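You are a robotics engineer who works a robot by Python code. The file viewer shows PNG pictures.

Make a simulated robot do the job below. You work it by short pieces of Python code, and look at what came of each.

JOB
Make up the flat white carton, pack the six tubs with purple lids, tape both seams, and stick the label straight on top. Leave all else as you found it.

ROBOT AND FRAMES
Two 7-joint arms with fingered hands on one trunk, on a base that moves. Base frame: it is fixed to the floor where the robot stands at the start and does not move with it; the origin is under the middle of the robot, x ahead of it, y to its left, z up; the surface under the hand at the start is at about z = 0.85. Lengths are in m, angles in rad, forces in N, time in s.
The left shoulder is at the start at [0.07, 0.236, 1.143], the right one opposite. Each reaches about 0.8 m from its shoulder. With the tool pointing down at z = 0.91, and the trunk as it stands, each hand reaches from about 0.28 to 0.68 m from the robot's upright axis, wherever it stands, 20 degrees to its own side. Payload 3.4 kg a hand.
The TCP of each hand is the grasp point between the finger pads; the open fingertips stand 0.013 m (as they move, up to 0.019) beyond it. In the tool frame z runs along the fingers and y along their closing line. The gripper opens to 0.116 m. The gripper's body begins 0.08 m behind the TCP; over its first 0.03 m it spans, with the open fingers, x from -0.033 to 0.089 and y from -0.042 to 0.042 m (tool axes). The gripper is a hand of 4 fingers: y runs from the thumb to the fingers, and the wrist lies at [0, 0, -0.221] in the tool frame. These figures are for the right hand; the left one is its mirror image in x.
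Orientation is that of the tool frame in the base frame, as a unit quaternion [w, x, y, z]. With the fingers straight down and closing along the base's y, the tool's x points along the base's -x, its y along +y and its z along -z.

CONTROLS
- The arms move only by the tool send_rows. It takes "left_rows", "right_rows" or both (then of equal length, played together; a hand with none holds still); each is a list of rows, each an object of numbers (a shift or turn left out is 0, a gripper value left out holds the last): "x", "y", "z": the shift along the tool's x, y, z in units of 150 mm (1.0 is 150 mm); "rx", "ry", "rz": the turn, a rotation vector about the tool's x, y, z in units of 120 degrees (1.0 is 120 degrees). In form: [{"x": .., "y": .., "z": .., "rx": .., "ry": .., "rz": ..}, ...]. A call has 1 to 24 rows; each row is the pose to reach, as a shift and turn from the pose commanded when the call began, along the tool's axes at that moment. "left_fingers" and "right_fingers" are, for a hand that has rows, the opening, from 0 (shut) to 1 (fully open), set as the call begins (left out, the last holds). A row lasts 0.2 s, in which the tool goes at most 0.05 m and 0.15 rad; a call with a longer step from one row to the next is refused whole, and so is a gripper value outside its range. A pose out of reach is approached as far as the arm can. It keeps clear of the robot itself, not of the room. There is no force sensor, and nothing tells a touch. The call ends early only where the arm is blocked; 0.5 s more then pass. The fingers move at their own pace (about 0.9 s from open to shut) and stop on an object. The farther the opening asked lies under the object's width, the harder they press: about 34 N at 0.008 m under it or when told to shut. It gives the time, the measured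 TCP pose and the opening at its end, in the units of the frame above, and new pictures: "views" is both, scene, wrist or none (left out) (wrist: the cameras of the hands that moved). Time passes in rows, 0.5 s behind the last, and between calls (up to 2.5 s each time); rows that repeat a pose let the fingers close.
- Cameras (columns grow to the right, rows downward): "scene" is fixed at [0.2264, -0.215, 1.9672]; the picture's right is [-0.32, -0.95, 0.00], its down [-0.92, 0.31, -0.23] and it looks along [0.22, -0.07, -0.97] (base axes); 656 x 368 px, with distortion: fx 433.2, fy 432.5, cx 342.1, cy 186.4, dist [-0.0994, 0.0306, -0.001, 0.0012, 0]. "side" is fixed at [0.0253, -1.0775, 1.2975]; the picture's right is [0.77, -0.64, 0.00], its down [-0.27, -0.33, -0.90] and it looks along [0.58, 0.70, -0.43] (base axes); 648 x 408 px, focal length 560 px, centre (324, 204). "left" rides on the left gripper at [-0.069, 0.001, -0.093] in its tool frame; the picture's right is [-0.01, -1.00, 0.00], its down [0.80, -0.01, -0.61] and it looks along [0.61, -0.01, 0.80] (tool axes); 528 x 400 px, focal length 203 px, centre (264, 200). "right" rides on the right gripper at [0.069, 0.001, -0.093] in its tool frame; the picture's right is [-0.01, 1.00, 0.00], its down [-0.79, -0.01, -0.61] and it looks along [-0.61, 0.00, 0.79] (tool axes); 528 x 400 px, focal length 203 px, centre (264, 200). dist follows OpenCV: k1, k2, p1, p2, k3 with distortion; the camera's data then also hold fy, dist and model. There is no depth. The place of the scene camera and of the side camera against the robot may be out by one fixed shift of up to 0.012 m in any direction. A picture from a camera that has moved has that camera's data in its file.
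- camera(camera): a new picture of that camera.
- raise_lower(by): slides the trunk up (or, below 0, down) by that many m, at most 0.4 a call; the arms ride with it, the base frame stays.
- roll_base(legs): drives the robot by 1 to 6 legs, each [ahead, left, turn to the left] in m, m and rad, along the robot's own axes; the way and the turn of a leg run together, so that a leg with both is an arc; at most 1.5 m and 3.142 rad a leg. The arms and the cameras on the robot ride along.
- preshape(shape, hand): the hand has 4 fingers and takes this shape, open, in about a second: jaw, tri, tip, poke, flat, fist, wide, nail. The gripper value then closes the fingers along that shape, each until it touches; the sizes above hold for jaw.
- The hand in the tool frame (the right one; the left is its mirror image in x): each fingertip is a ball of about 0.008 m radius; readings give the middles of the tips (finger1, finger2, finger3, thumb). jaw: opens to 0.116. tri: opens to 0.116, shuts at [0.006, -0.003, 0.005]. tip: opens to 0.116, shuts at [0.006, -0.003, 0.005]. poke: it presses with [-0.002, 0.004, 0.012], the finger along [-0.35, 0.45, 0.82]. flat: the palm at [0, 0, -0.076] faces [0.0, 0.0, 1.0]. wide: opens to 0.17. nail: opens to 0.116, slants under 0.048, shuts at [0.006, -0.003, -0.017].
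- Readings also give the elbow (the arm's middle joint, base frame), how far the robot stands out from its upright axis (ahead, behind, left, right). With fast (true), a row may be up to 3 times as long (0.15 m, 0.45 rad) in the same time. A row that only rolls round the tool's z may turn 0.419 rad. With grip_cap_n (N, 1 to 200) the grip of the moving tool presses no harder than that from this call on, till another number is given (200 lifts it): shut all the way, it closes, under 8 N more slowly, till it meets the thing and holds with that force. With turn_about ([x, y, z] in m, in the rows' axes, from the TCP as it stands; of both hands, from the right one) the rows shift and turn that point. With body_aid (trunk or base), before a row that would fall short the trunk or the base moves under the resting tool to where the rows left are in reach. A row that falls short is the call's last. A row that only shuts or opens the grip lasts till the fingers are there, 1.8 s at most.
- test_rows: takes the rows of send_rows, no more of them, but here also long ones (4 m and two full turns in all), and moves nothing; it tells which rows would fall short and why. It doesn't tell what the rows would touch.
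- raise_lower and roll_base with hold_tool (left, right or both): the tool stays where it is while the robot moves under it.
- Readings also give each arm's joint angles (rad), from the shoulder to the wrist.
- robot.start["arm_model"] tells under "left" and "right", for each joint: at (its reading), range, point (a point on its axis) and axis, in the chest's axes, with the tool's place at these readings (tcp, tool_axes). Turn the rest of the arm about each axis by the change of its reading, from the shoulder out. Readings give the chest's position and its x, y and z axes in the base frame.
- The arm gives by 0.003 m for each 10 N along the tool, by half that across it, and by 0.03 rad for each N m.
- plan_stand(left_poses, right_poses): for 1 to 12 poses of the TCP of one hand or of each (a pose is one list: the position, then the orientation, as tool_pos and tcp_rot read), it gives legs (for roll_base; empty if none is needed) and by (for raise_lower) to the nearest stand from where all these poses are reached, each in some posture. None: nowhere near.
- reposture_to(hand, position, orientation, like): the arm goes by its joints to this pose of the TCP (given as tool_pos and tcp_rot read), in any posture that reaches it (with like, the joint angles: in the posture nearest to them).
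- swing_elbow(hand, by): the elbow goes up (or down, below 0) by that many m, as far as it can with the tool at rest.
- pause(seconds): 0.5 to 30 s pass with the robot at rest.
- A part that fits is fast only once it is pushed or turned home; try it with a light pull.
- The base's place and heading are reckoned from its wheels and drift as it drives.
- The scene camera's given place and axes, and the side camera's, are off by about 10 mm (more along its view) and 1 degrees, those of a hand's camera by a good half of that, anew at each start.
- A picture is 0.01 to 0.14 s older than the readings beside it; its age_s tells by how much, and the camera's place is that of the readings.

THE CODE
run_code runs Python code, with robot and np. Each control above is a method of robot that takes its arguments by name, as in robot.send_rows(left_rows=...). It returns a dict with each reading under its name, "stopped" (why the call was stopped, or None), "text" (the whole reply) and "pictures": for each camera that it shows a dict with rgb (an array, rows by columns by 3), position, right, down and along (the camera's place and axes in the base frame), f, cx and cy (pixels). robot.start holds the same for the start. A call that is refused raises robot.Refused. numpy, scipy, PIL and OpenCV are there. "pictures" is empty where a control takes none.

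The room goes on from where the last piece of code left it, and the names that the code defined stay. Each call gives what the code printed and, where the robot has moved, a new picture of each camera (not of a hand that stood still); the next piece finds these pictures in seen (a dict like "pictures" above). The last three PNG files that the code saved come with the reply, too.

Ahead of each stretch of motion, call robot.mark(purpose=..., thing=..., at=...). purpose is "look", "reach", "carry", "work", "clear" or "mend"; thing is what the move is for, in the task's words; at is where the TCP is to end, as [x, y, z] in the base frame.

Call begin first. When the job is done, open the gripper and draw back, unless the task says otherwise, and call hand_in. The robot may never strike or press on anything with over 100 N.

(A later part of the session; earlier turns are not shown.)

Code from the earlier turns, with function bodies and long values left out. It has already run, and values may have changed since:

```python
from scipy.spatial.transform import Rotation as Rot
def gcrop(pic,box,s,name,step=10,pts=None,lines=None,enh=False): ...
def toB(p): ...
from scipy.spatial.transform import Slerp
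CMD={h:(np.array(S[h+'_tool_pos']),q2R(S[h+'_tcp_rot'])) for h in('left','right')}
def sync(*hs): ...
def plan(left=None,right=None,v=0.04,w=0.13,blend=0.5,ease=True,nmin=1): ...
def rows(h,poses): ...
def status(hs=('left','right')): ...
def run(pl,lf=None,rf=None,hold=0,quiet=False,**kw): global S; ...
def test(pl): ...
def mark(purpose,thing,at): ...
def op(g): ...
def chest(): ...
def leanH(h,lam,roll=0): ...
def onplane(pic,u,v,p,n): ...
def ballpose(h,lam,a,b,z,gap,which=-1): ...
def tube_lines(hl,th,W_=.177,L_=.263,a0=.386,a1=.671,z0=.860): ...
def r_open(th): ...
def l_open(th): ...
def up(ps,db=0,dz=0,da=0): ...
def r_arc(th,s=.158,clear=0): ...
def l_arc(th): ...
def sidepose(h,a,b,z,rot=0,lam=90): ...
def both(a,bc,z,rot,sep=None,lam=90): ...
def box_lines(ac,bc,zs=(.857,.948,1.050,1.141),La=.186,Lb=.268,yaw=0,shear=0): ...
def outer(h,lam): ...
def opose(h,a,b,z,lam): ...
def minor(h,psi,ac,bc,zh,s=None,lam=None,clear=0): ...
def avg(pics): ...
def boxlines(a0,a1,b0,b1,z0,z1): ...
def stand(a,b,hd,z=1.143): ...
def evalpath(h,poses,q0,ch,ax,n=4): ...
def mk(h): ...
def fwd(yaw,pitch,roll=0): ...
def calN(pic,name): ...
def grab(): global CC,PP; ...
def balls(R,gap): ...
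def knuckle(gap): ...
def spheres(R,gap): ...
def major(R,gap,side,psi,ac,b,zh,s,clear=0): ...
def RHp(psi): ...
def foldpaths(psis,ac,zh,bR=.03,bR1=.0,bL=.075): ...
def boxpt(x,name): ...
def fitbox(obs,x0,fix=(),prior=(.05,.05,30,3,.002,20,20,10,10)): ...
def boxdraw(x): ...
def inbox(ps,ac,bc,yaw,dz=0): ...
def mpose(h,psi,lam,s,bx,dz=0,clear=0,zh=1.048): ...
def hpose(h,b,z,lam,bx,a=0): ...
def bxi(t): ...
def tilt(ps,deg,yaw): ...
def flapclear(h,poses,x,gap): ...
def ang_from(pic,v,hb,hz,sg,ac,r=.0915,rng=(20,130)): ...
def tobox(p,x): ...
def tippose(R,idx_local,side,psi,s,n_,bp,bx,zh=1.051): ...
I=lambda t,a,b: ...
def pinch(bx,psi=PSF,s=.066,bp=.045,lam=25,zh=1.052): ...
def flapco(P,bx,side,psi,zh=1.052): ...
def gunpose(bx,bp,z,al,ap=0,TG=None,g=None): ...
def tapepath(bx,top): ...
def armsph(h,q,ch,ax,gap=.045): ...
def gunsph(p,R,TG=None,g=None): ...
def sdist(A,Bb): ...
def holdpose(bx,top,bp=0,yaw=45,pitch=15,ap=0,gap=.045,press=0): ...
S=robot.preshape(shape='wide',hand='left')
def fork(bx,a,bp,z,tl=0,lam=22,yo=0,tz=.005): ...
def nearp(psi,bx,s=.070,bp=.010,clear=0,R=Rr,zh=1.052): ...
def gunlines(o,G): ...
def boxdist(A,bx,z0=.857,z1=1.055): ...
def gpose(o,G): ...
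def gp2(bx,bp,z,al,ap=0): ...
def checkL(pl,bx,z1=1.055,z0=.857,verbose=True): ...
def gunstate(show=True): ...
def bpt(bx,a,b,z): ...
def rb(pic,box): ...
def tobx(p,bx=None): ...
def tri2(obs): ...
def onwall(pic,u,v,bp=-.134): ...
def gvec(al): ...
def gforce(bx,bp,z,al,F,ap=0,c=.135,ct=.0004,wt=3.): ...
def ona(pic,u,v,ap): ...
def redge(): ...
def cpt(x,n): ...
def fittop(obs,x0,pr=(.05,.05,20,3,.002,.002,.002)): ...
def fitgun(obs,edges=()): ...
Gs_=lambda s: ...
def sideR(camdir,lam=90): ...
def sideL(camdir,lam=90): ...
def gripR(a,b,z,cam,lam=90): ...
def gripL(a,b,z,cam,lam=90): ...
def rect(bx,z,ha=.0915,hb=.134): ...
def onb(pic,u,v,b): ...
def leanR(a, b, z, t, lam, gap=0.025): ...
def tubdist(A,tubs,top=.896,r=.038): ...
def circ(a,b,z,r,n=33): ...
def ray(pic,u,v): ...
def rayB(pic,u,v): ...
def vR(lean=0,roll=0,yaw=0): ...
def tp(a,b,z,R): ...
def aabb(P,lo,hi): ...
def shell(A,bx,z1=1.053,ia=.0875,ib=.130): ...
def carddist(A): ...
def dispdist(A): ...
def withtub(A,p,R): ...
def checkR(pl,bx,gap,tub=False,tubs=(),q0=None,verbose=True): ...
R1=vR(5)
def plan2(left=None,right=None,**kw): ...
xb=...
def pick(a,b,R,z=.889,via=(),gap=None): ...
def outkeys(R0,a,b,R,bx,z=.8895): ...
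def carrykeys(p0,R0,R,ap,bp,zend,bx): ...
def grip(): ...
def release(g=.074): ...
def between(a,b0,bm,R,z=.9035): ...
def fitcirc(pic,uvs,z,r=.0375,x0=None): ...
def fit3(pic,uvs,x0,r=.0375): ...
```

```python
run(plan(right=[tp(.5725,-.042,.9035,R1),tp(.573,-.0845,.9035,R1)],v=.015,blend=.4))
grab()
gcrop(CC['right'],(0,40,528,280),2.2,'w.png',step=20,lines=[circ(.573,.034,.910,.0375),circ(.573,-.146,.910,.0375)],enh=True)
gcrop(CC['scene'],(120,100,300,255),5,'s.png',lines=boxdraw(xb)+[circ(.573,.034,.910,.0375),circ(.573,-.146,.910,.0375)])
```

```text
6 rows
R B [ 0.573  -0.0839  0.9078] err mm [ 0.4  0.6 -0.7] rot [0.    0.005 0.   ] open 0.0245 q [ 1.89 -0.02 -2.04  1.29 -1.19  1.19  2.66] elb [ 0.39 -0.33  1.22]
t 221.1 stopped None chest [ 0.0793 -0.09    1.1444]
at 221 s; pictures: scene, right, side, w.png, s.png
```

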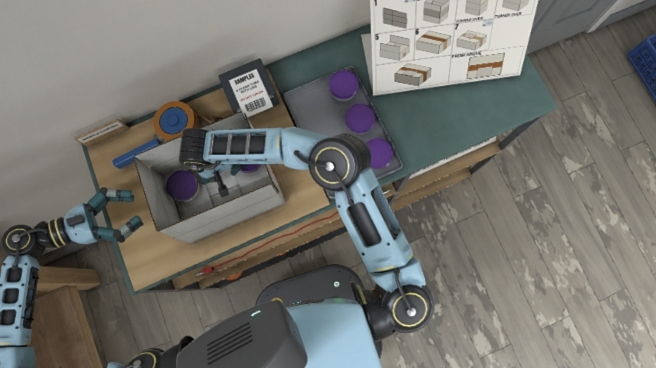

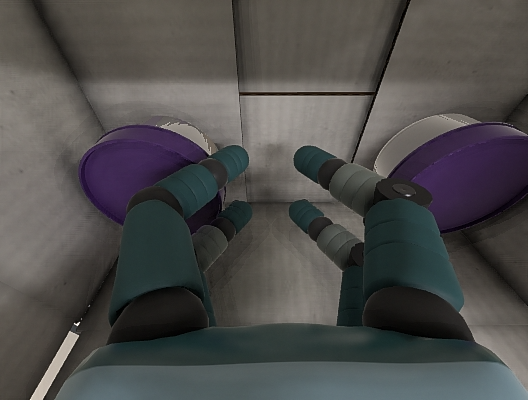

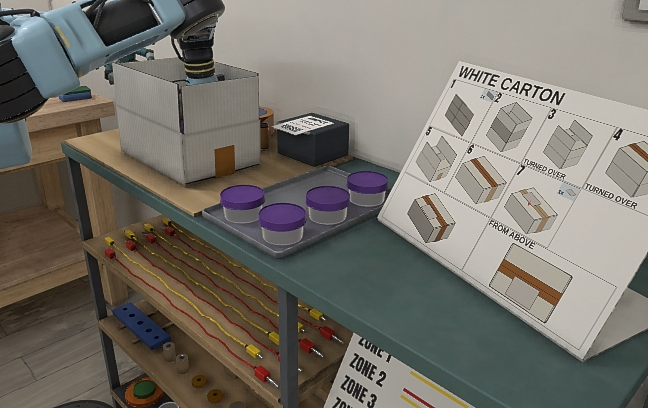

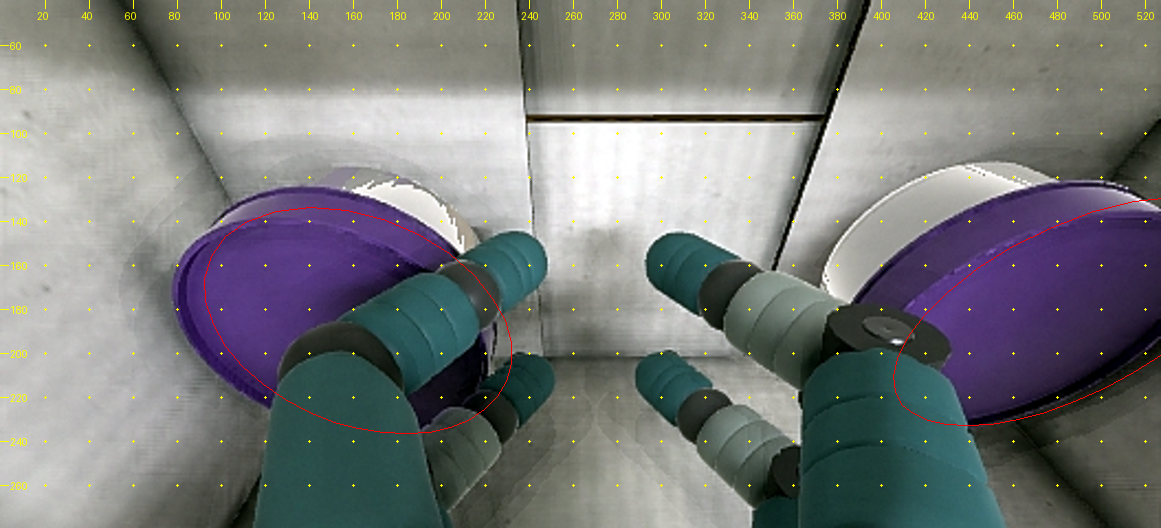

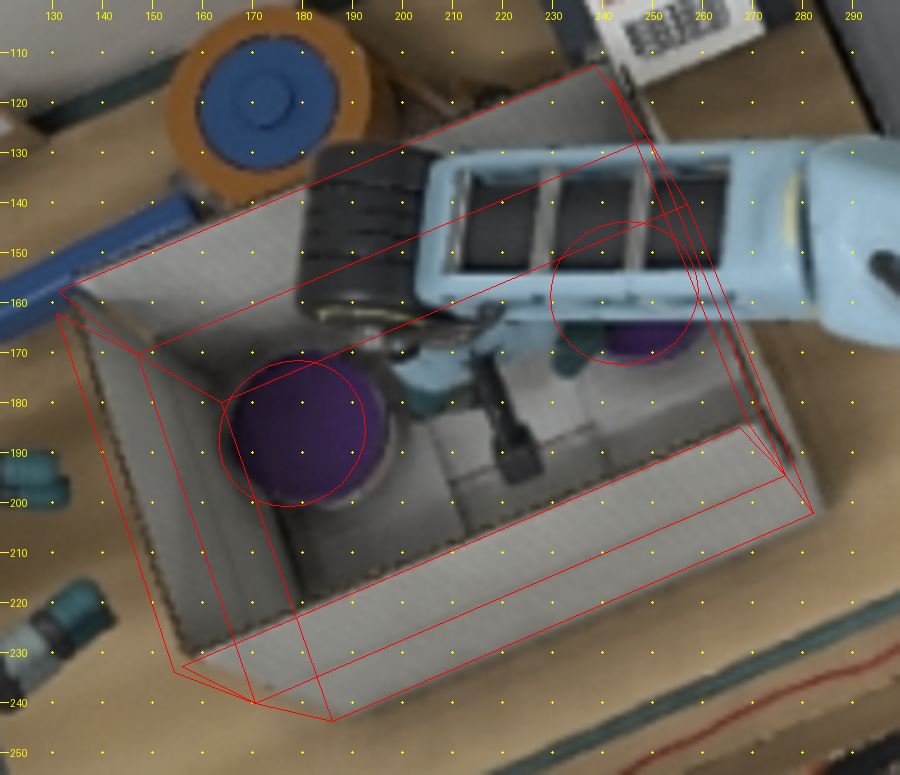

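```python
BX=(.5315,-.063,0)
rem=[(.665,-.459),(.5597,-.459),(.454,-.3535),(.454,-.459)]
R3=vR(5,0,-28)
mark('reach','tub',tp(*rem[0],.8895,R3)[0])
run({'right':[tp(.572,-.080,.918,R1),tp(.571,-.080,.955,R1)]},quiet=True)
k=outkeys(R1,*rem[0],R3,BX)[1:]
k[2]=tp(.60,-.30,1.085,vR(5,0,-12)); k[3]=tp(.660,-.452,.965,R3); k.insert(4,tp(.665,-.459,.925,R3))
pl=plan(right=k,v=.047)
q=checkR(pl,BX,.079,tubs=rem,verbose=True)
```

```text
0 [ 0.569 -0.086  0.986] [ 2.01  0.01 -1.94  1.29 -1.12  1.33  2.63] {'box': (0.023, 35), 'card': (0.395, 5), 'disp': (0.092, 35), 'tubs': (0.211, 23), 'e': (np.float64(-0.0), 0)}
1 [ 0.567 -0.098  1.03 ] [ 2.08  0.06 -1.9   1.29 -1.08  1.41  2.6 ] {'box': (0.025, 35), 'card': (0.403, 35), 'disp': (0.115, 35), 'tubs': (0.221, 23), 'e': (np.float64(-0.0), 0)}
2 [ 0.567 -0.114  1.072] [ 2.14  0.09 -1.86  1.26 -1.04  1.5   2.56] {'box': (0.026, 23), 'card': (0.399, 35), 'disp': (0.147, 35), 'tubs': (0.236, 23), 'e': (np.float64(-0.0), 0)}
3 [ 0.572 -0.149  1.095] [ 2.17  0.18 -1.87  1.28 -1.03  1.54  2.53] {'box': (0.027, 23), 'card': (0.371, 35), 'disp': (0.164, 35), 'tubs': (0.234, 23), 'e': (np.float64(-0.0), 0)}
4 [ 0.58  -0.194  1.094] [ 2.18  0.29 -1.9   1.33 -1.05  1.54  2.51] {'box': (0.033, 29), 'card': (0.328, 35), 'disp': (0.161, 35), 'tubs': (0.216, 23), 'e': (np.float64(-0.0), 0)}
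5 [ 0.588 -0.238  1.092] [ 2.18  0.38 -1.93  1.35 -1.07  1.55  2.49] {'box': (0.025, 17), 'card': (0.285, 35), 'disp': (0.153, 29), 'tubs': (0.203, 23), 'e': (np.float64(-0.0), 0)}
6 [ 0.597 -0.282  1.088] [ 2.18  0.47 -1.96  1.35 -1.1   1.56  2.45] {'box': (0.037, 17), 'card': (0.242, 35), 'disp': (0.145, 29), 'tubs': (0.194, 23), 'e': (np.float64(-0.0), 0)}
7 [ 0.609 -0.322  1.071] [ 2.15  0.53 -1.99  1.33 -1.14  1.54  2.43] {'box': (0.067, 18), 'card': (0.198, 35), 'disp': (0.127, 29), 'tubs': (0.17, 23), 'e': (np.float64(-0.0), 0)}
8 [ 0.622 -0.357  1.045] [ 2.1   0.57 -2.02  1.29 -1.18  1.5   2.41] {'box': (0.094, 21), 'card': (0.156, 35), 'disp': (0.11, 29), 'tubs': (0.138, 23), 'e': (np.float64(-0.0), 0)}
9 [ 0.635 -0.391  1.018] [ 2.04  0.6  -2.05  1.22 -1.21  1.46  2.38] {'box': (0.123, 22), 'card': (0.113, 35), 'disp': (0.099, 17), 'tubs': (0.108, 23), 'e': (np.float64(-0.0), 0)}
10 [ 0.649 -0.425  0.991] [ 1.97  0.61 -2.06  1.12 -1.23  1.43  2.34] {'box': (0.158, 22), 'card': (0.072, 35), 'disp': (0.099, 17), 'tubs': (0.082, 23), 'e': (np.float64(-0.0), 0)}
11 [ 0.661 -0.454  0.959] [ 1.88  0.59 -2.06  1.   -1.24  1.39  2.29] {'box': (0.19, 22), 'card': (0.032, 35), 'disp': (0.112, 18), 'tubs': (0.05, 23), 'e': (np.float64(-0.0), 0)}
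12 [ 0.665 -0.459  0.915] [ 1.79  0.59 -2.06  0.97 -1.26  1.31  2.28] {'box': (0.196, 22), 'card': (0.016, 36), 'disp': (0.106, 22), 'tubs': (0.01, 17), 'e': (np.float64(-0.0), 0)}
13 [ 0.665 -0.459  0.894] [ 1.75  0.58 -2.06  0.96 -1.28  1.28  2.28] {'box': (0.196, 22), 'card': (0.013, 38), 'disp': (0.103, 22), 'tubs': (0.005, 17), 'e': (np.float64(-0.0), 0)}
worst {'box': (0.023, 35, 0), 'card': (0.013, 38, 13), 'disp': (0.092, 35, 0), 'tubs': (0.005, 17, 13), 'e': (np.float64(-0.0), 0, 0)} q end [ 1.75  0.58 -2.06  0.96 -1.28  1.28  2.28]
at 222 s; pictures: scene, right, side
```

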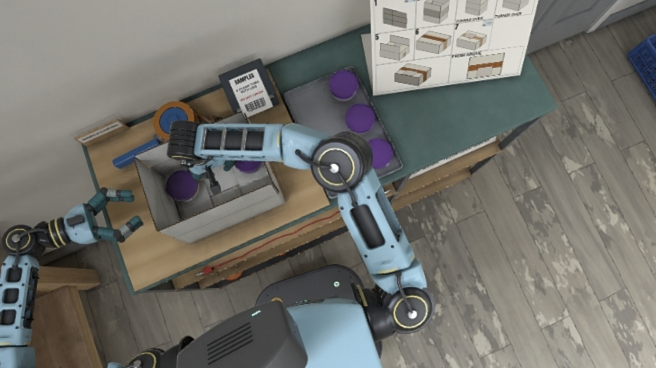

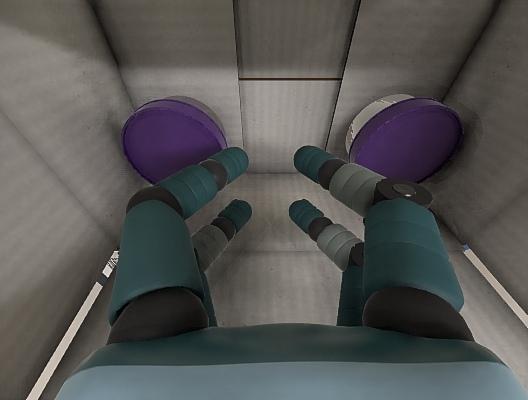

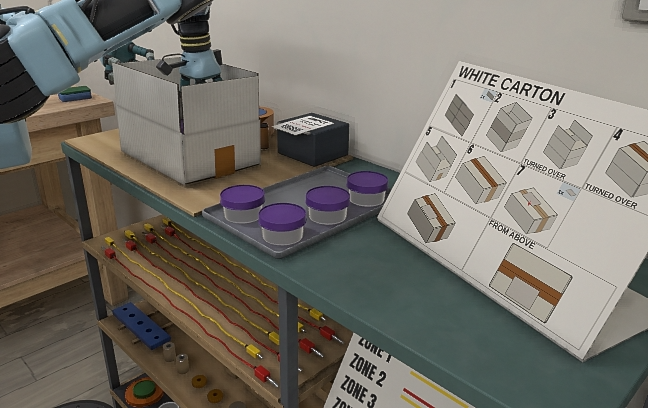

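```python
grab(); pcA=CC['right']
gcrop(pcA,(100,60,500,280),2.8,'w.png',step=20,lines=[circ(.573,.027,.910,.0375),circ(.573,-.151,.910,.0375),rect(BX,.867,.0875,.13)],enh=True)
pr=pl['right']; pr=pr[:12]+[tp(.665,-.459,.930,R3),tp(.665,-.459,.906,R3),pr[-1]]
run({'right':pr},rf=op(.079))
```

```text
15 rows
R B [ 0.6644 -0.4604  0.8924] err mm [-0.2 -1.6 -2.1] rot [0.003 0.005 0.002] open 0.0799 q [ 1.8   0.56 -2.17  0.97 -1.18  1.24  2.27] elb [ 0.35 -0.48  1.18]
t 225.8 stopped None chest [ 0.0788 -0.0921  1.1425]
at 226 s; pictures: scene, right, side, w.png
```

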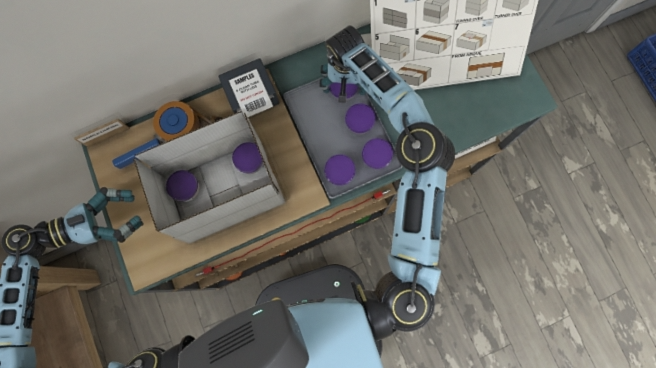

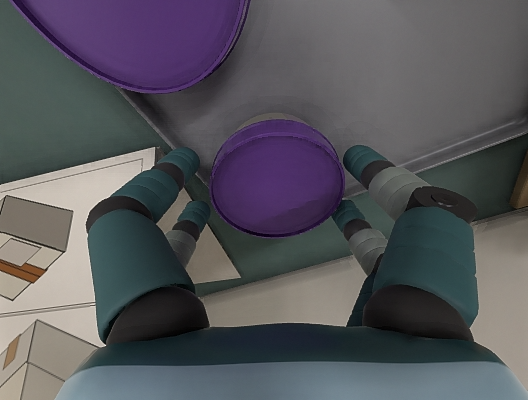

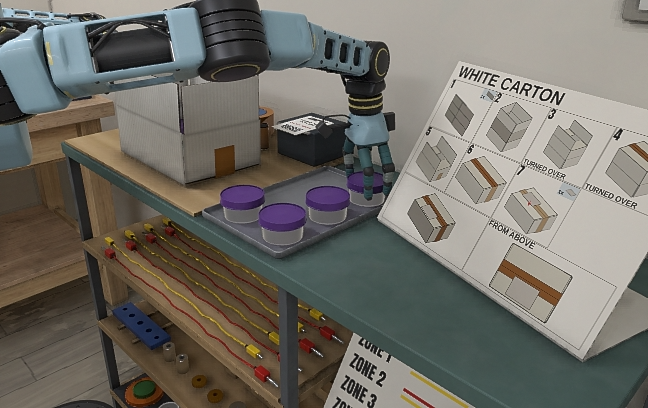

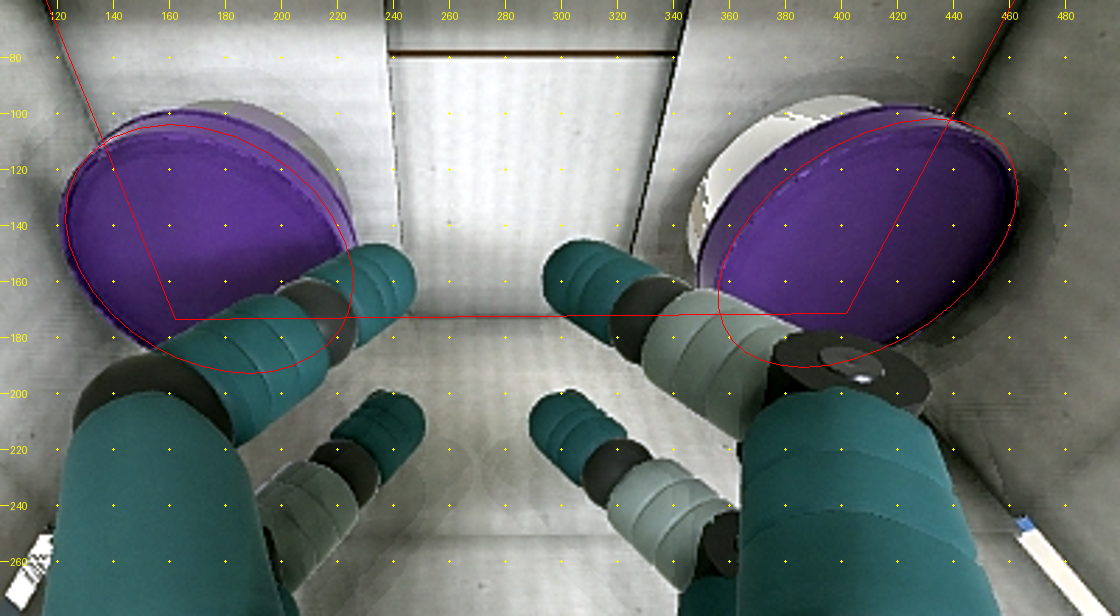

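```python
grip(); F=np.array(S['right_fingertips']); print(np.round(F,4)); oy=F[:,1].mean()
k=[tp(.662,-.455,.935,R3),tp(.645,-.43,1.0,vR(5,0,-24)),tp(.60,-.30,1.112,vR(5,0,-10)),tp(.570,-.10,1.114,R1),tp(.571,-.066,1.02,R1),tp(.5735,-.0635-oy,.955,R1),tp(.5735,-.0635-oy,.922,R1)]
pl=plan(right=k,v=.045)
q=checkR(pl,BX,.064,tub=True,tubs=rem[1:],verbose=False)
mark('carry','tub',tp(.5735,-.063,.8975,R1)[0])
run(pl)
```

```text
opening 0.065
[[ 0.0195  0.0412  0.0046]
 [-0.0195  0.0404  0.0056]
 [-0.0192 -0.0404  0.0053]
 [ 0.0188 -0.0407  0.0047]]
worst {'box': (0.008, 45, 15), 'card': (0.024, 37, 0), 'disp': (0.091, 38, 16), 'tubs': (0.03, 23, 0), 'e': (np.float64(-0.0), 0, 0)} q end [ 1.89 -0.09 -1.98  1.2  -1.18  1.26  2.65]
17 rows
R B [ 0.5741 -0.0634  0.9272] err mm [1.  0.2 0.2] rot [0.002 0.007 0.   ] open 0.0647 q [ 1.92 -0.1  -2.03  1.21 -1.12  1.23  2.64] elb [ 0.38 -0.3   1.23]
t 231.9 stopped None chest [ 0.078  -0.0911  1.1452]
at 232 s; pictures: scene, right, side
```

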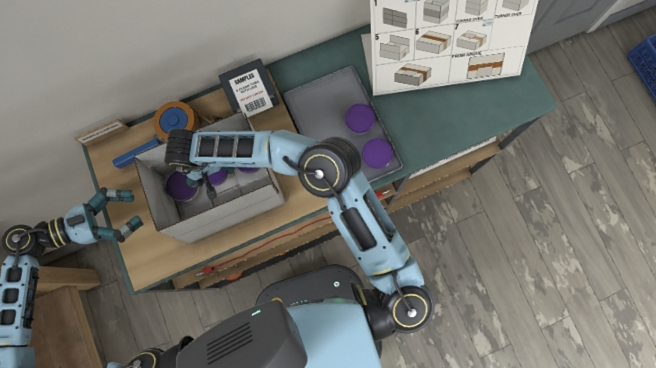

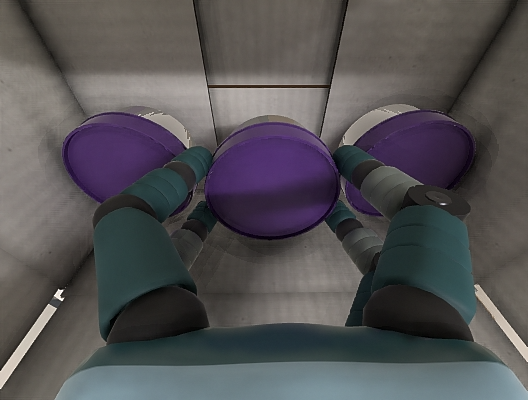

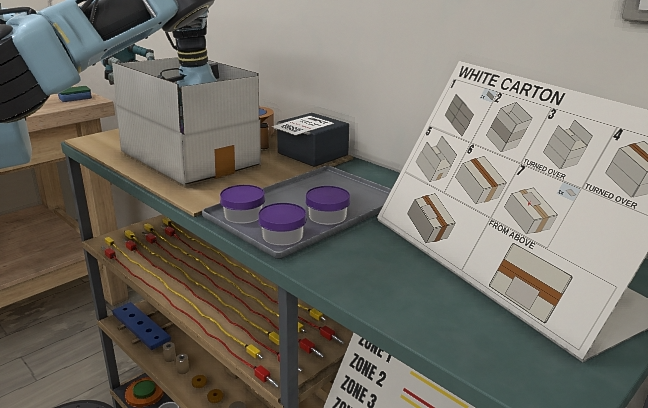

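```python
run({'right':[tp(.5735,-.0635,z,R1) for z in(.910,.901,.8975)]})
```

```text
3 rows
R B [ 0.5735 -0.0631  0.9023] err mm [ 0.4  0.4 -0.2] rot [ 0.002  0.007 -0.002] open 0.0647 q [ 1.88 -0.11 -2.06  1.2  -1.14  1.18  2.65] elb [ 0.39 -0.31  1.21]
t 232.9 stopped None chest [ 0.078  -0.0911  1.1452]
at 233 s; pictures: scene, right, side
```

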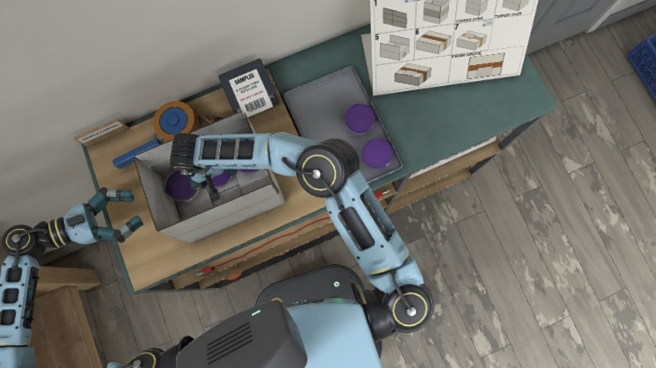

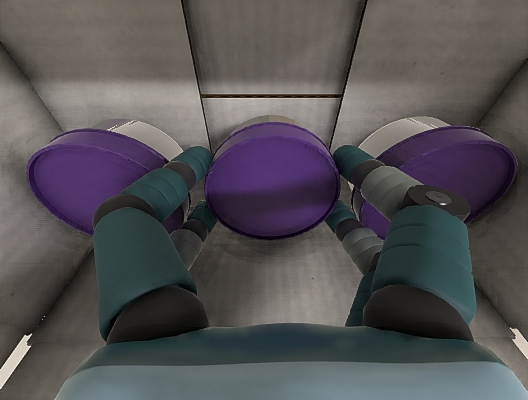

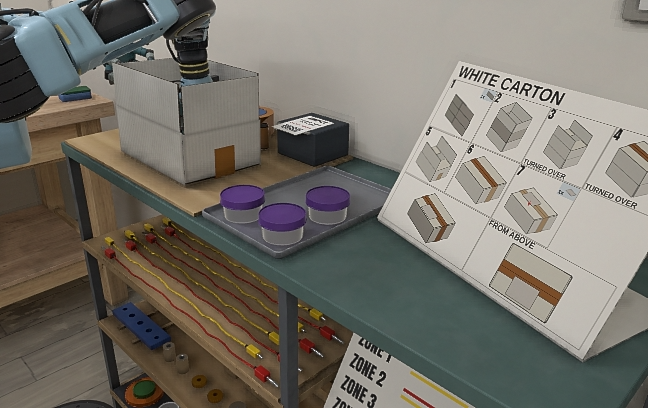

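```python
release(.071)
rem=[(.454,-.3535),(.454,-.459),(.5597,-.459)]
R4=vR(0,-90); RN=vR(0,-180)
run({'right':[tp(.5735,-.0635,.912,R1),tp(.573,-.064,.945,R1)]},quiet=True)
k=[tp(.570,-.085,1.02,R1),tp(.56,-.115,1.095,vR(4,-8)),tp(.49,-.29,1.09,vR(1,-55)),tp(*rem[0],.96,R4),tp(*rem[0],.8895,R4)]
pl=plan(right=k,v=.047,w=.145)
q=checkR(pl,BX,.082,tubs=rem,verbose=False)
mark('reach','tub',pl['right'][-1][0])
run(pl,rf=op(.082))
```

```text
worst {'box': (0.019, 14, 0), 'card': (0.189, 23, 15), 'disp': (0.093, 35, 0), 'tubs': (0.007, 29, 15), 'e': (np.float64(-0.0), 0, 0)} q end [ 1.84  1.07 -1.97  2.12 -1.54  1.37  0.92]
16 rows
R B [ 0.4547 -0.354   0.8924] err mm [ 0.7 -0.5 -2.1] rot [ 0.004  0.004 -0.004] open 0.0823 q [ 1.88  1.07 -2.01  2.12 -1.53  1.35  0.93] elb [ 0.25 -0.57  1.18]
t 238.9 stopped None chest [ 0.0778 -0.0912  1.1466]
at 239 s; pictures: scene, right, side
```

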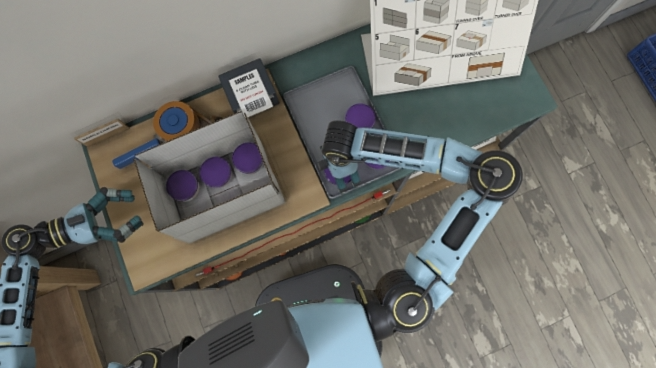

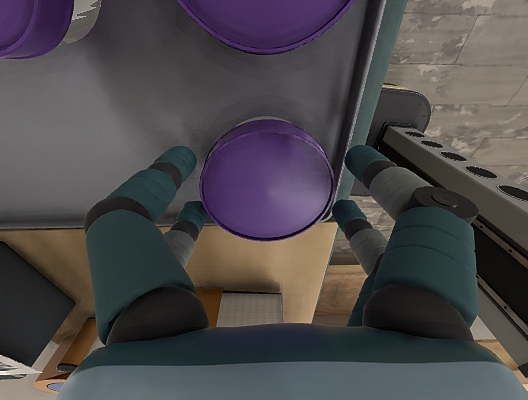

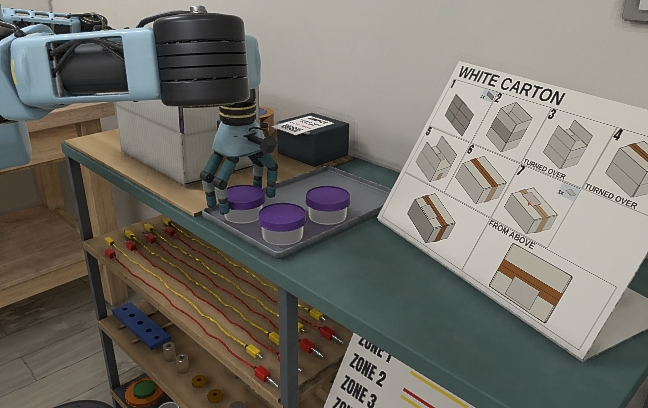

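```python
grab(); sc=CC['scene']
xb2=xb.copy(); xb2[1]=-.0635; xb2[0]=.530
gcrop(sc,(120,100,300,255),5,'s.png',lines=boxdraw(xb2)+[circ(.573,b,.909,.0375) for b in(.027,-.063,-.1525)])
def nearkeys(R0,bp,zend,bx,an=.4885):
    a0,b0,_=toB(CMD['right'][0]); b1=bx[1]+bp; bin_=bx[1]-.045
    sl=Slerp([0,1],Rot.from_matrix([R0,RN])); f=lambda t:sl(t).as_matrix()
    return [tp(a0,b0,.95,R0),tp((a0+.5)/2,(b0-.27)/2,1.112,f(.6)),tp(.502,bin_,1.116,RN),tp(.501,b1-.3*(b1-bin_),1.02,RN),tp(an+.002,b1,.948,RN),tp(an,b1,zend,RN)]
pl=plan(right=nearkeys(R4,.056,.9005,BX),v=.045,w=.145)
q=checkR(pl,BX,.064,tub=True,tubs=rem[1:],verbose=True)
```

```text
0 [ 0.454 -0.354  0.921] [ 1.92  1.07 -1.97  2.12 -1.48  1.41  0.92] {'box': (0.115, 14), 'card': (0.201, 23), 'disp': (0.159, 40), 'tubs': (0.033, 57), 'e': (np.float64(-0.0), 0)}
1 [ 0.456 -0.351  0.962] [ 1.98  1.06 -1.9   2.11 -1.39  1.5   0.85] {'box': (0.112, 14), 'card': (0.219, 23), 'disp': (0.168, 38), 'tubs': (0.049, 73), 'e': (np.float64(-0.0), 0)}
2 [ 0.459 -0.344  0.99 ] [ 2.01  1.03 -1.85  2.08 -1.33  1.55  0.71] {'box': (0.107, 40), 'card': (0.234, 75), 'disp': (0.173, 36), 'tubs': (0.073, 73), 'e': (np.float64(-0.0), 0)}
3 [ 0.462 -0.338  1.014] [ 2.04  1.   -1.81  2.04 -1.28  1.6   0.58] {'box': (0.094, 40), 'card': (0.247, 75), 'disp': (0.179, 35), 'tubs': (0.096, 73), 'e': (np.float64(-0.0), 0)}
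4 [ 0.466 -0.332  1.038] [ 2.06  0.96 -1.77  2.   -1.23  1.65  0.44] {'box': (0.086, 39), 'card': (0.259, 75), 'disp': (0.183, 23), 'tubs': (0.12, 73), 'e': (np.float64(-0.0), 0)}
5 [ 0.469 -0.326  1.062] [ 2.08  0.92 -1.73  1.94 -1.19  1.7   0.3 ] {'box': (0.081, 37), 'card': (0.272, 75), 'disp': (0.191, 23), 'tubs': (0.144, 73), 'e': (np.float64(-0.0), 0)}
6 [ 0.473 -0.319  1.086] [ 2.11  0.88 -1.69  1.89 -1.15  1.74  0.17] {'box': (0.077, 35), 'card': (0.284, 75), 'disp': (0.199, 62), 'tubs': (0.169, 73), 'e': (np.float64(-0.0), 0)}
7 [ 0.477 -0.304  1.105] [ 2.12  0.81 -1.66  1.83 -1.12  1.77  0.05] {'box': (0.071, 35), 'card': (0.301, 75), 'disp': (0.205, 62), 'tubs': (0.192, 73), 'e': (np.float64(-0.0), 0)}
8 [ 0.481 -0.277  1.116] [ 2.12  0.72 -1.64  1.77 -1.1   1.78 -0.05] {'box': (0.055, 65), 'card': (0.322, 75), 'disp': (0.207, 61), 'tubs': (0.216, 73), 'e': (np.float64(-0.0), 0)}
9 [ 0.486 -0.235  1.119] [ 2.11  0.58 -1.62  1.7  -1.09  1.76 -0.12] {'box': (0.029, 65), 'card': (0.351, 17), 'disp': (0.204, 61), 'tubs': (0.243, 73), 'e': (np.float64(-0.0), 0)}
10 [ 0.492 -0.192  1.119] [ 2.1   0.44 -1.6   1.61 -1.08  1.74 -0.2 ] {'box': (0.027, 69), 'card': (0.38, 17), 'disp': (0.201, 61), 'tubs': (0.274, 73), 'e': (np.float64(-0.0), 0)}
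11 [ 0.497 -0.149  1.12 ] [ 2.09  0.3  -1.59  1.5  -1.08  1.73 -0.3 ] {'box': (0.032, 73), 'card': (0.399, 5), 'disp': (0.201, 76), 'tubs': (0.307, 73), 'e': (np.float64(-0.0), 0)}
12 [ 0.501 -0.107  1.11 ] [ 2.07  0.16 -1.59  1.4  -1.1   1.71 -0.38] {'box': (0.033, 69), 'card': (0.402, 5), 'disp': (0.2, 76), 'tubs': (0.318, 3), 'e': (np.float64(-0.0), 0)}
13 [ 0.502 -0.077  1.079] [ 2.02  0.08 -1.62  1.37 -1.12  1.65 -0.37] {'box': (0.024, 69), 'card': (0.4, 5), 'disp': (0.192, 76), 'tubs': (0.314, 3), 'e': (np.float64(-0.0), 0)}
14 [ 0.501 -0.052  1.044] [ 1.98 -0.   -1.66  1.35 -1.16  1.58 -0.34] {'box': (0.019, 53), 'card': (0.398, 5), 'disp': (0.189, 75), 'tubs': (0.306, 5), 'e': (np.float64(-0.0), 0)}
15 [ 0.498 -0.03   1.007] [ 1.92 -0.07 -1.7   1.32 -1.19  1.51 -0.31] {'box': (0.016, 53), 'card': (0.395, 5), 'disp': (0.186, 17), 'tubs': (0.295, 5), 'e': (np.float64(-0.0), 0)}
16 [ 0.493 -0.013  0.967] [ 1.86 -0.12 -1.75  1.32 -1.23  1.44 -0.27] {'box': (0.009, 14), 'card': (0.392, 5), 'disp': (0.19, 19), 'tubs': (0.283, 5), 'e': (np.float64(-0.0), 0)}
17 [ 0.489 -0.007  0.925] [ 1.79 -0.15 -1.81  1.32 -1.28  1.37 -0.25] {'box': (0.003, 14), 'card': (0.384, 5), 'disp': (0.186, 22), 'tubs': (0.267, 5), 'e': (np.float64(-0.0), 0)}
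18 [ 0.488 -0.007  0.905] [ 1.76 -0.16 -1.83  1.32 -1.31  1.34 -0.24] {'box': (0.002, 14), 'card': (0.38, 5), 'disp': (0.185, 22), 'tubs': (0.259, 5), 'e': (np.float64(-0.0), 0)}
worst {'box': (0.002, 14, 18), 'card': (0.201, 23, 0), 'disp': (0.159, 40, 0), 'tubs': (0.033, 57, 0), 'e': (np.float64(-0.0), 0, 0)} q end [ 1.76 -0.16 -1.83  1.32 -1.31  1.34 -0.24]
at 239 s; pictures: s.png
```

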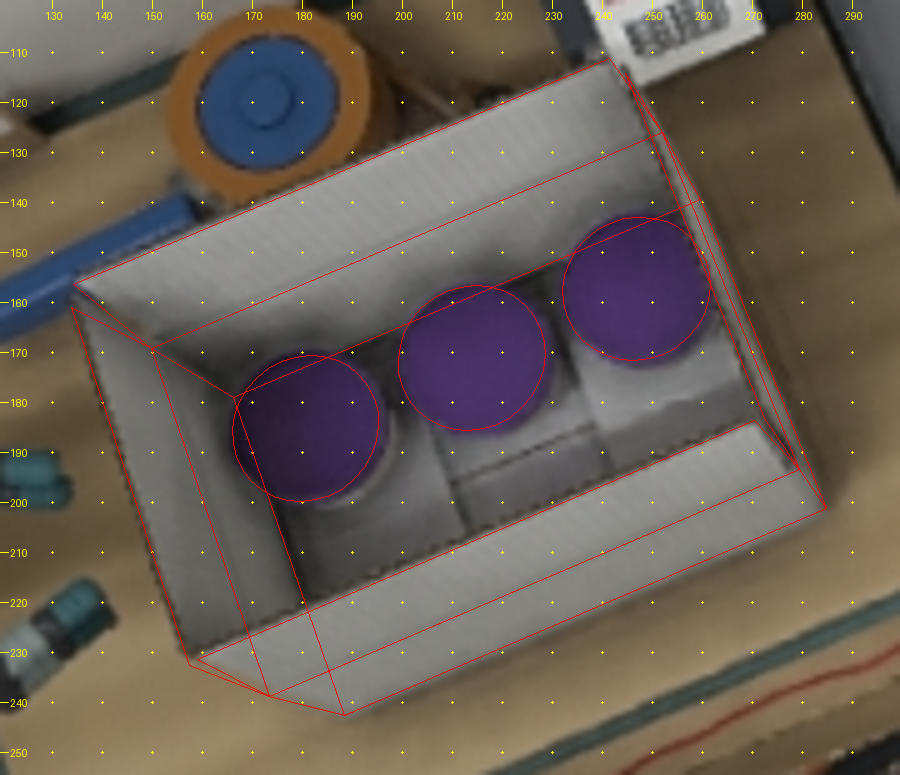

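```python
BX=(.5315,-.0635,0); AN=.4895
grip()
pl=plan(right=nearkeys(R4,.057,.9005,BX,AN),v=.045,w=.145)
mark('carry','tub',pl['right'][-1][0])
run(pl)
```

```text
opening 0.0644
19 rows
R B [ 0.4909 -0.0047  0.9069] err mm [1.4 1.8 1.4] rot [0.    0.002 0.002] open 0.0642 q [ 1.76 -0.15 -1.82  1.32 -1.32  1.35 -0.24] elb [ 0.39 -0.29  1.19]
t 244.8 stopped None chest [ 0.0782 -0.0892  1.1455]
at 245 s; pictures: scene, right, side
```

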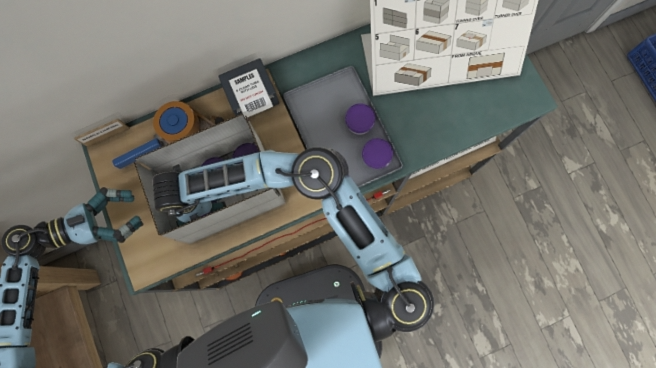

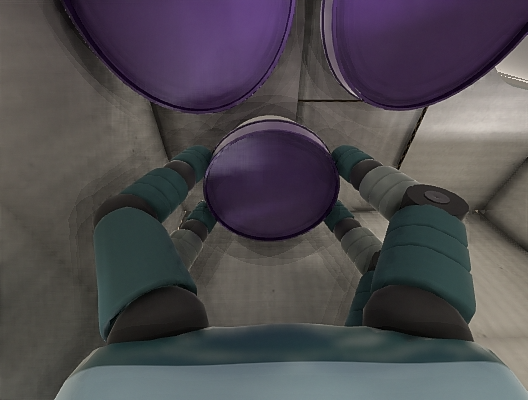

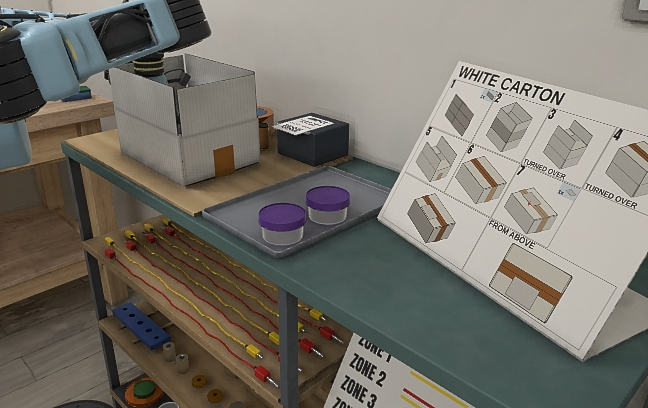

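```python
def nearout(a,b,R,bx):
    a0,b0,z0=toB(CMD['right'][0]); bo=bx[1]-.05
    sl=Slerp([0,1],Rot.from_matrix([RN,R]))
    return [tp(a0+.002,b0-.002*np.sign(b0-bx[1]),.935,RN),tp(.503,b0+.35*(bo-b0),1.01,RN),tp(.503,bo,1.095,RN),tp((.5+a)/2,(b-.22)/2,1.092,sl(.5).as_matrix()),tp(a,b,.96,R),tp(a,b,.8895,R)]
release(.072)
R5=vR(0,-165); rem=[(.4545,-.4585),(.5597,-.459)]
k=nearout(*rem[0],R5,BX)
run({'right':[tp(AN+.001,-.0068,.915,RN),tp(AN+.006,-.015,.95,RN)]},quiet=True)
pl=plan(right=k[1:],v=.047,w=.145)
q=checkR(pl,BX,.082,tubs=rem,verbose=False)
mark('reach','tub',pl['right'][-1][0])
run(pl,rf=op(.082))
```

```text
worst {'box': (0.019, 14, 0), 'card': (0.143, 15, 14), 'disp': (0.173, 17, 1), 'tubs': (0.007, 35, 14), 'e': (np.float64(-0.0), 0, 0)} q end [ 1.79  1.34 -1.9   2.02 -1.58  1.44 -0.73]
15 rows
R B [ 0.4543 -0.4579  0.8933] err mm [-0.2  0.6 -1.2] rot [-0.001  0.004 -0.   ] open 0.0819 q [ 1.79  1.34 -1.91  2.03 -1.58  1.44 -0.72] elb [ 0.19 -0.6   1.16]
t 251.8 stopped None chest [ 0.0762 -0.0913  1.1458]
at 252 s; pictures: scene, right, side
```

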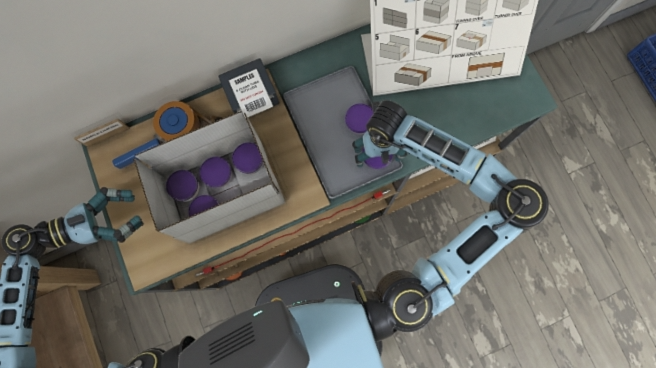

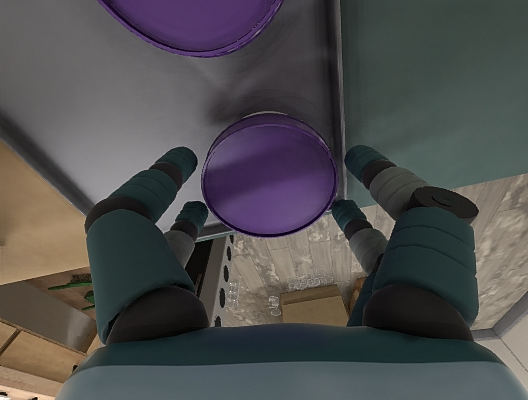

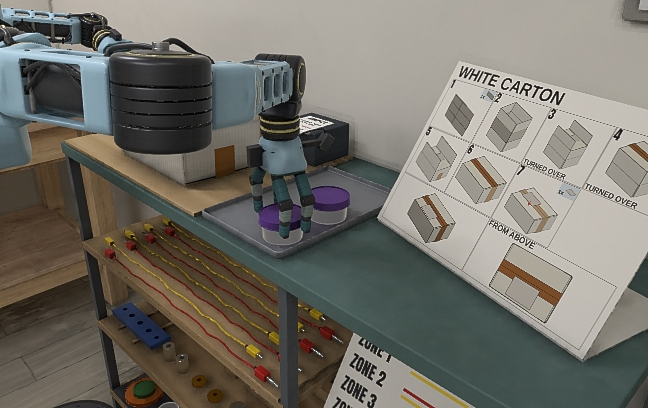

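```python
grab(); sc=CC['scene']
gcrop(sc,(120,100,300,255),5,'s.png',lines=boxdraw(xb2)+[circ(.573,b,.909,.0375) for b in(.027,-.063,-.1525)]+[circ(.491,-.005,.909,.0375)])
grip()
k=nearkeys(R5,-.056,.9005,BX,AN); k[2]=tp(.502,-.105,1.116,RN); k[3]=tp(.501,-.111,1.02,RN)
pl=plan(right=k,v=.045,w=.145)
q=checkR(pl,BX,.064,tub=True,tubs=rem[1:],verbose=False)
mark('carry','tub',pl['right'][-1][0])
run(pl)
```

```text
opening 0.0645
worst {'box': (0.003, 14, 16), 'card': (0.15, 76, 0), 'disp': (0.115, 15, 16), 'tubs': (0.033, 45, 0), 'e': (np.float64(-0.0), 0, 0)} q end [ 1.81  0.23 -1.87  1.69 -1.36  1.3  -0.28]
17 rows
R B [ 0.4907 -0.1187  0.9066] err mm [1.2 0.8 1.1] rot [ 0.004 -0.    -0.004] open 0.0644 q [ 1.79  0.24 -1.85  1.7  -1.38  1.32 -0.26] elb [ 0.39 -0.4   1.19]
t 256.9 stopped None chest [ 0.0771 -0.0899  1.1433]
at 257 s; pictures: scene, right, side, s.png
```

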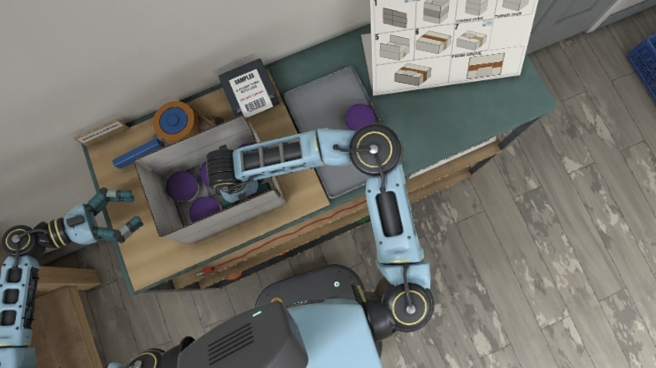

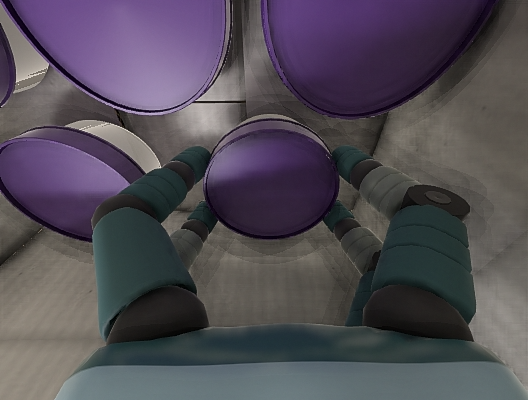

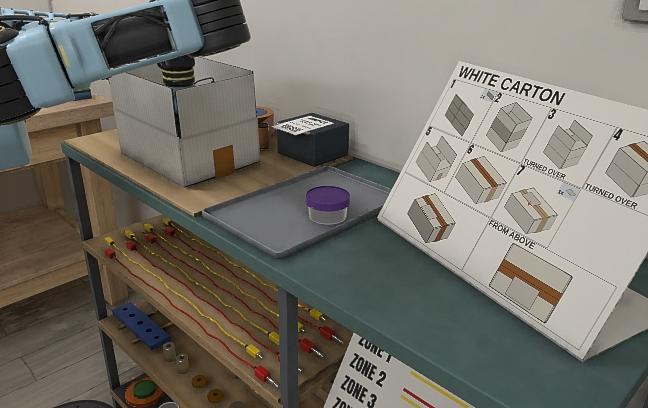

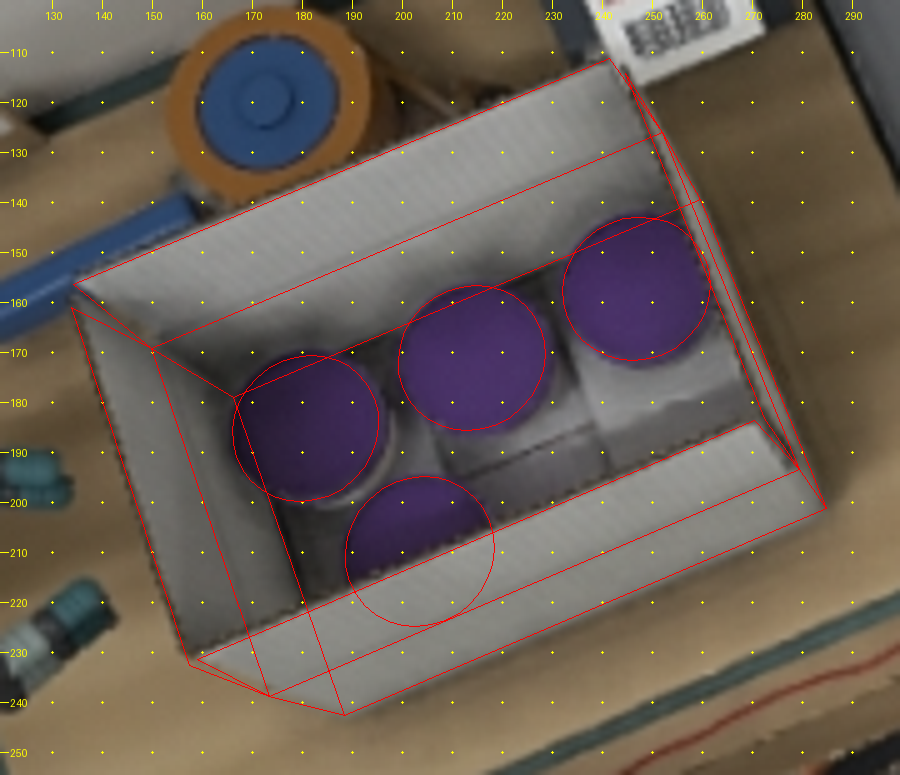

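```python
release(.072)
run({'right':[tp(AN+.001,-.1195,.918,RN),tp(AN+.002,-.114,.930,RN)]},quiet=True,grip_cap_n=200)
mark('work','tubs',tp(.491,-.0625,.904,RN)[0])
run({'right':[tp(AN+.002,b,z,RN) for b,z in((-.098,.931),(-.082,.931),(-.070,.930),(-.064,.928),(-.063,.925))]},rf=op(.003))
grab()
gcrop(CC['right'],(60,20,480,280),2.6,'w.png',step=20,lines=[circ(.493,b,.910,.0375) for b in(-.005,-.1187)],enh=True)
```

```text
5 rows
R B [ 0.4914 -0.063   0.9306] err mm [-0.1  0.   0.6] rot [ 0.002  0.006 -0.002] open 0.0303 q [ 1.81  0.06 -1.8   1.53 -1.31  1.37 -0.24] elb [ 0.39 -0.35  1.2 ]
t 260.9 stopped None chest [ 0.0784 -0.0906  1.1456]
at 262 s; pictures: scene, right, side, w.png
```

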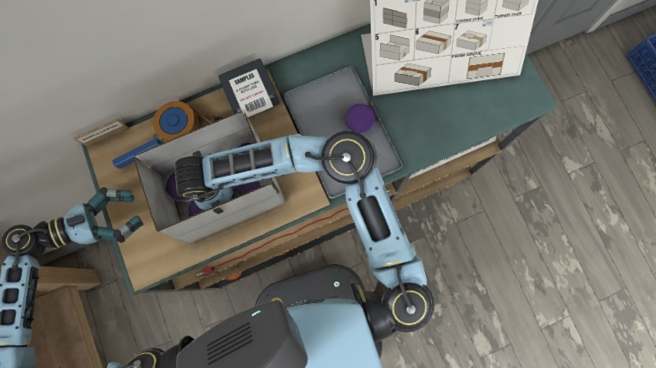

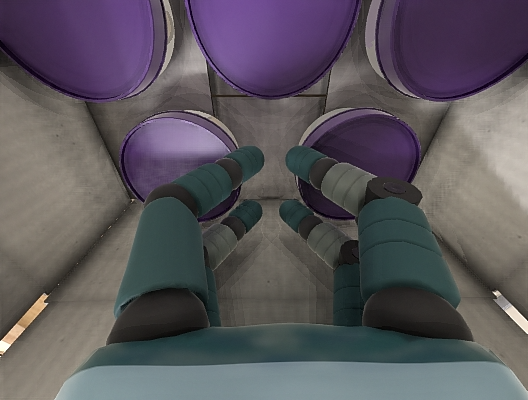

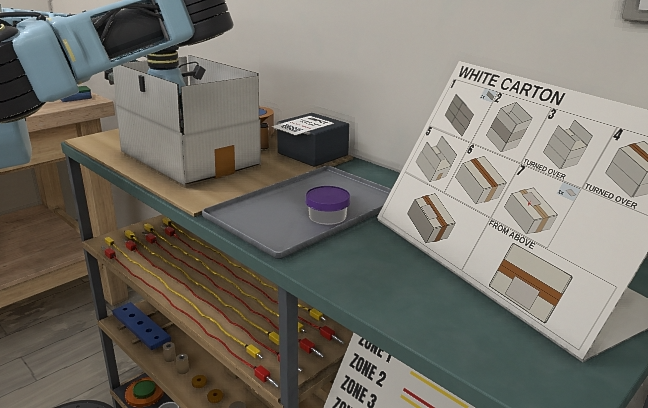

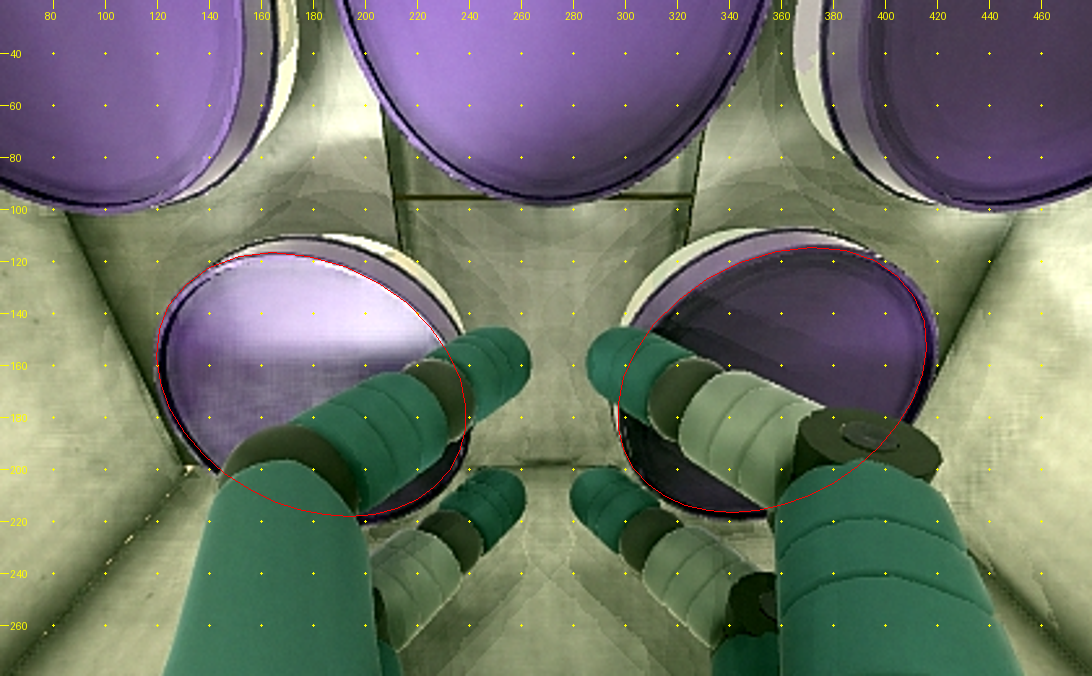

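```python
run({'right':[tp(.492,-.0625,z,RN) for z in(.923,.918,.910,.904)]})
```

```text
4 rows
R B [ 0.4923 -0.0621  0.908 ] err mm [ 0.3  0.4 -1. ] rot [ 0.004  0.006 -0.002] open 0.0033 q [ 1.78  0.05 -1.83  1.53 -1.34  1.34 -0.24] elb [ 0.39 -0.34  1.2 ]
t 263.1 stopped None chest [ 0.0783 -0.0905  1.1456]
at 263 s; pictures: scene, right, side
```

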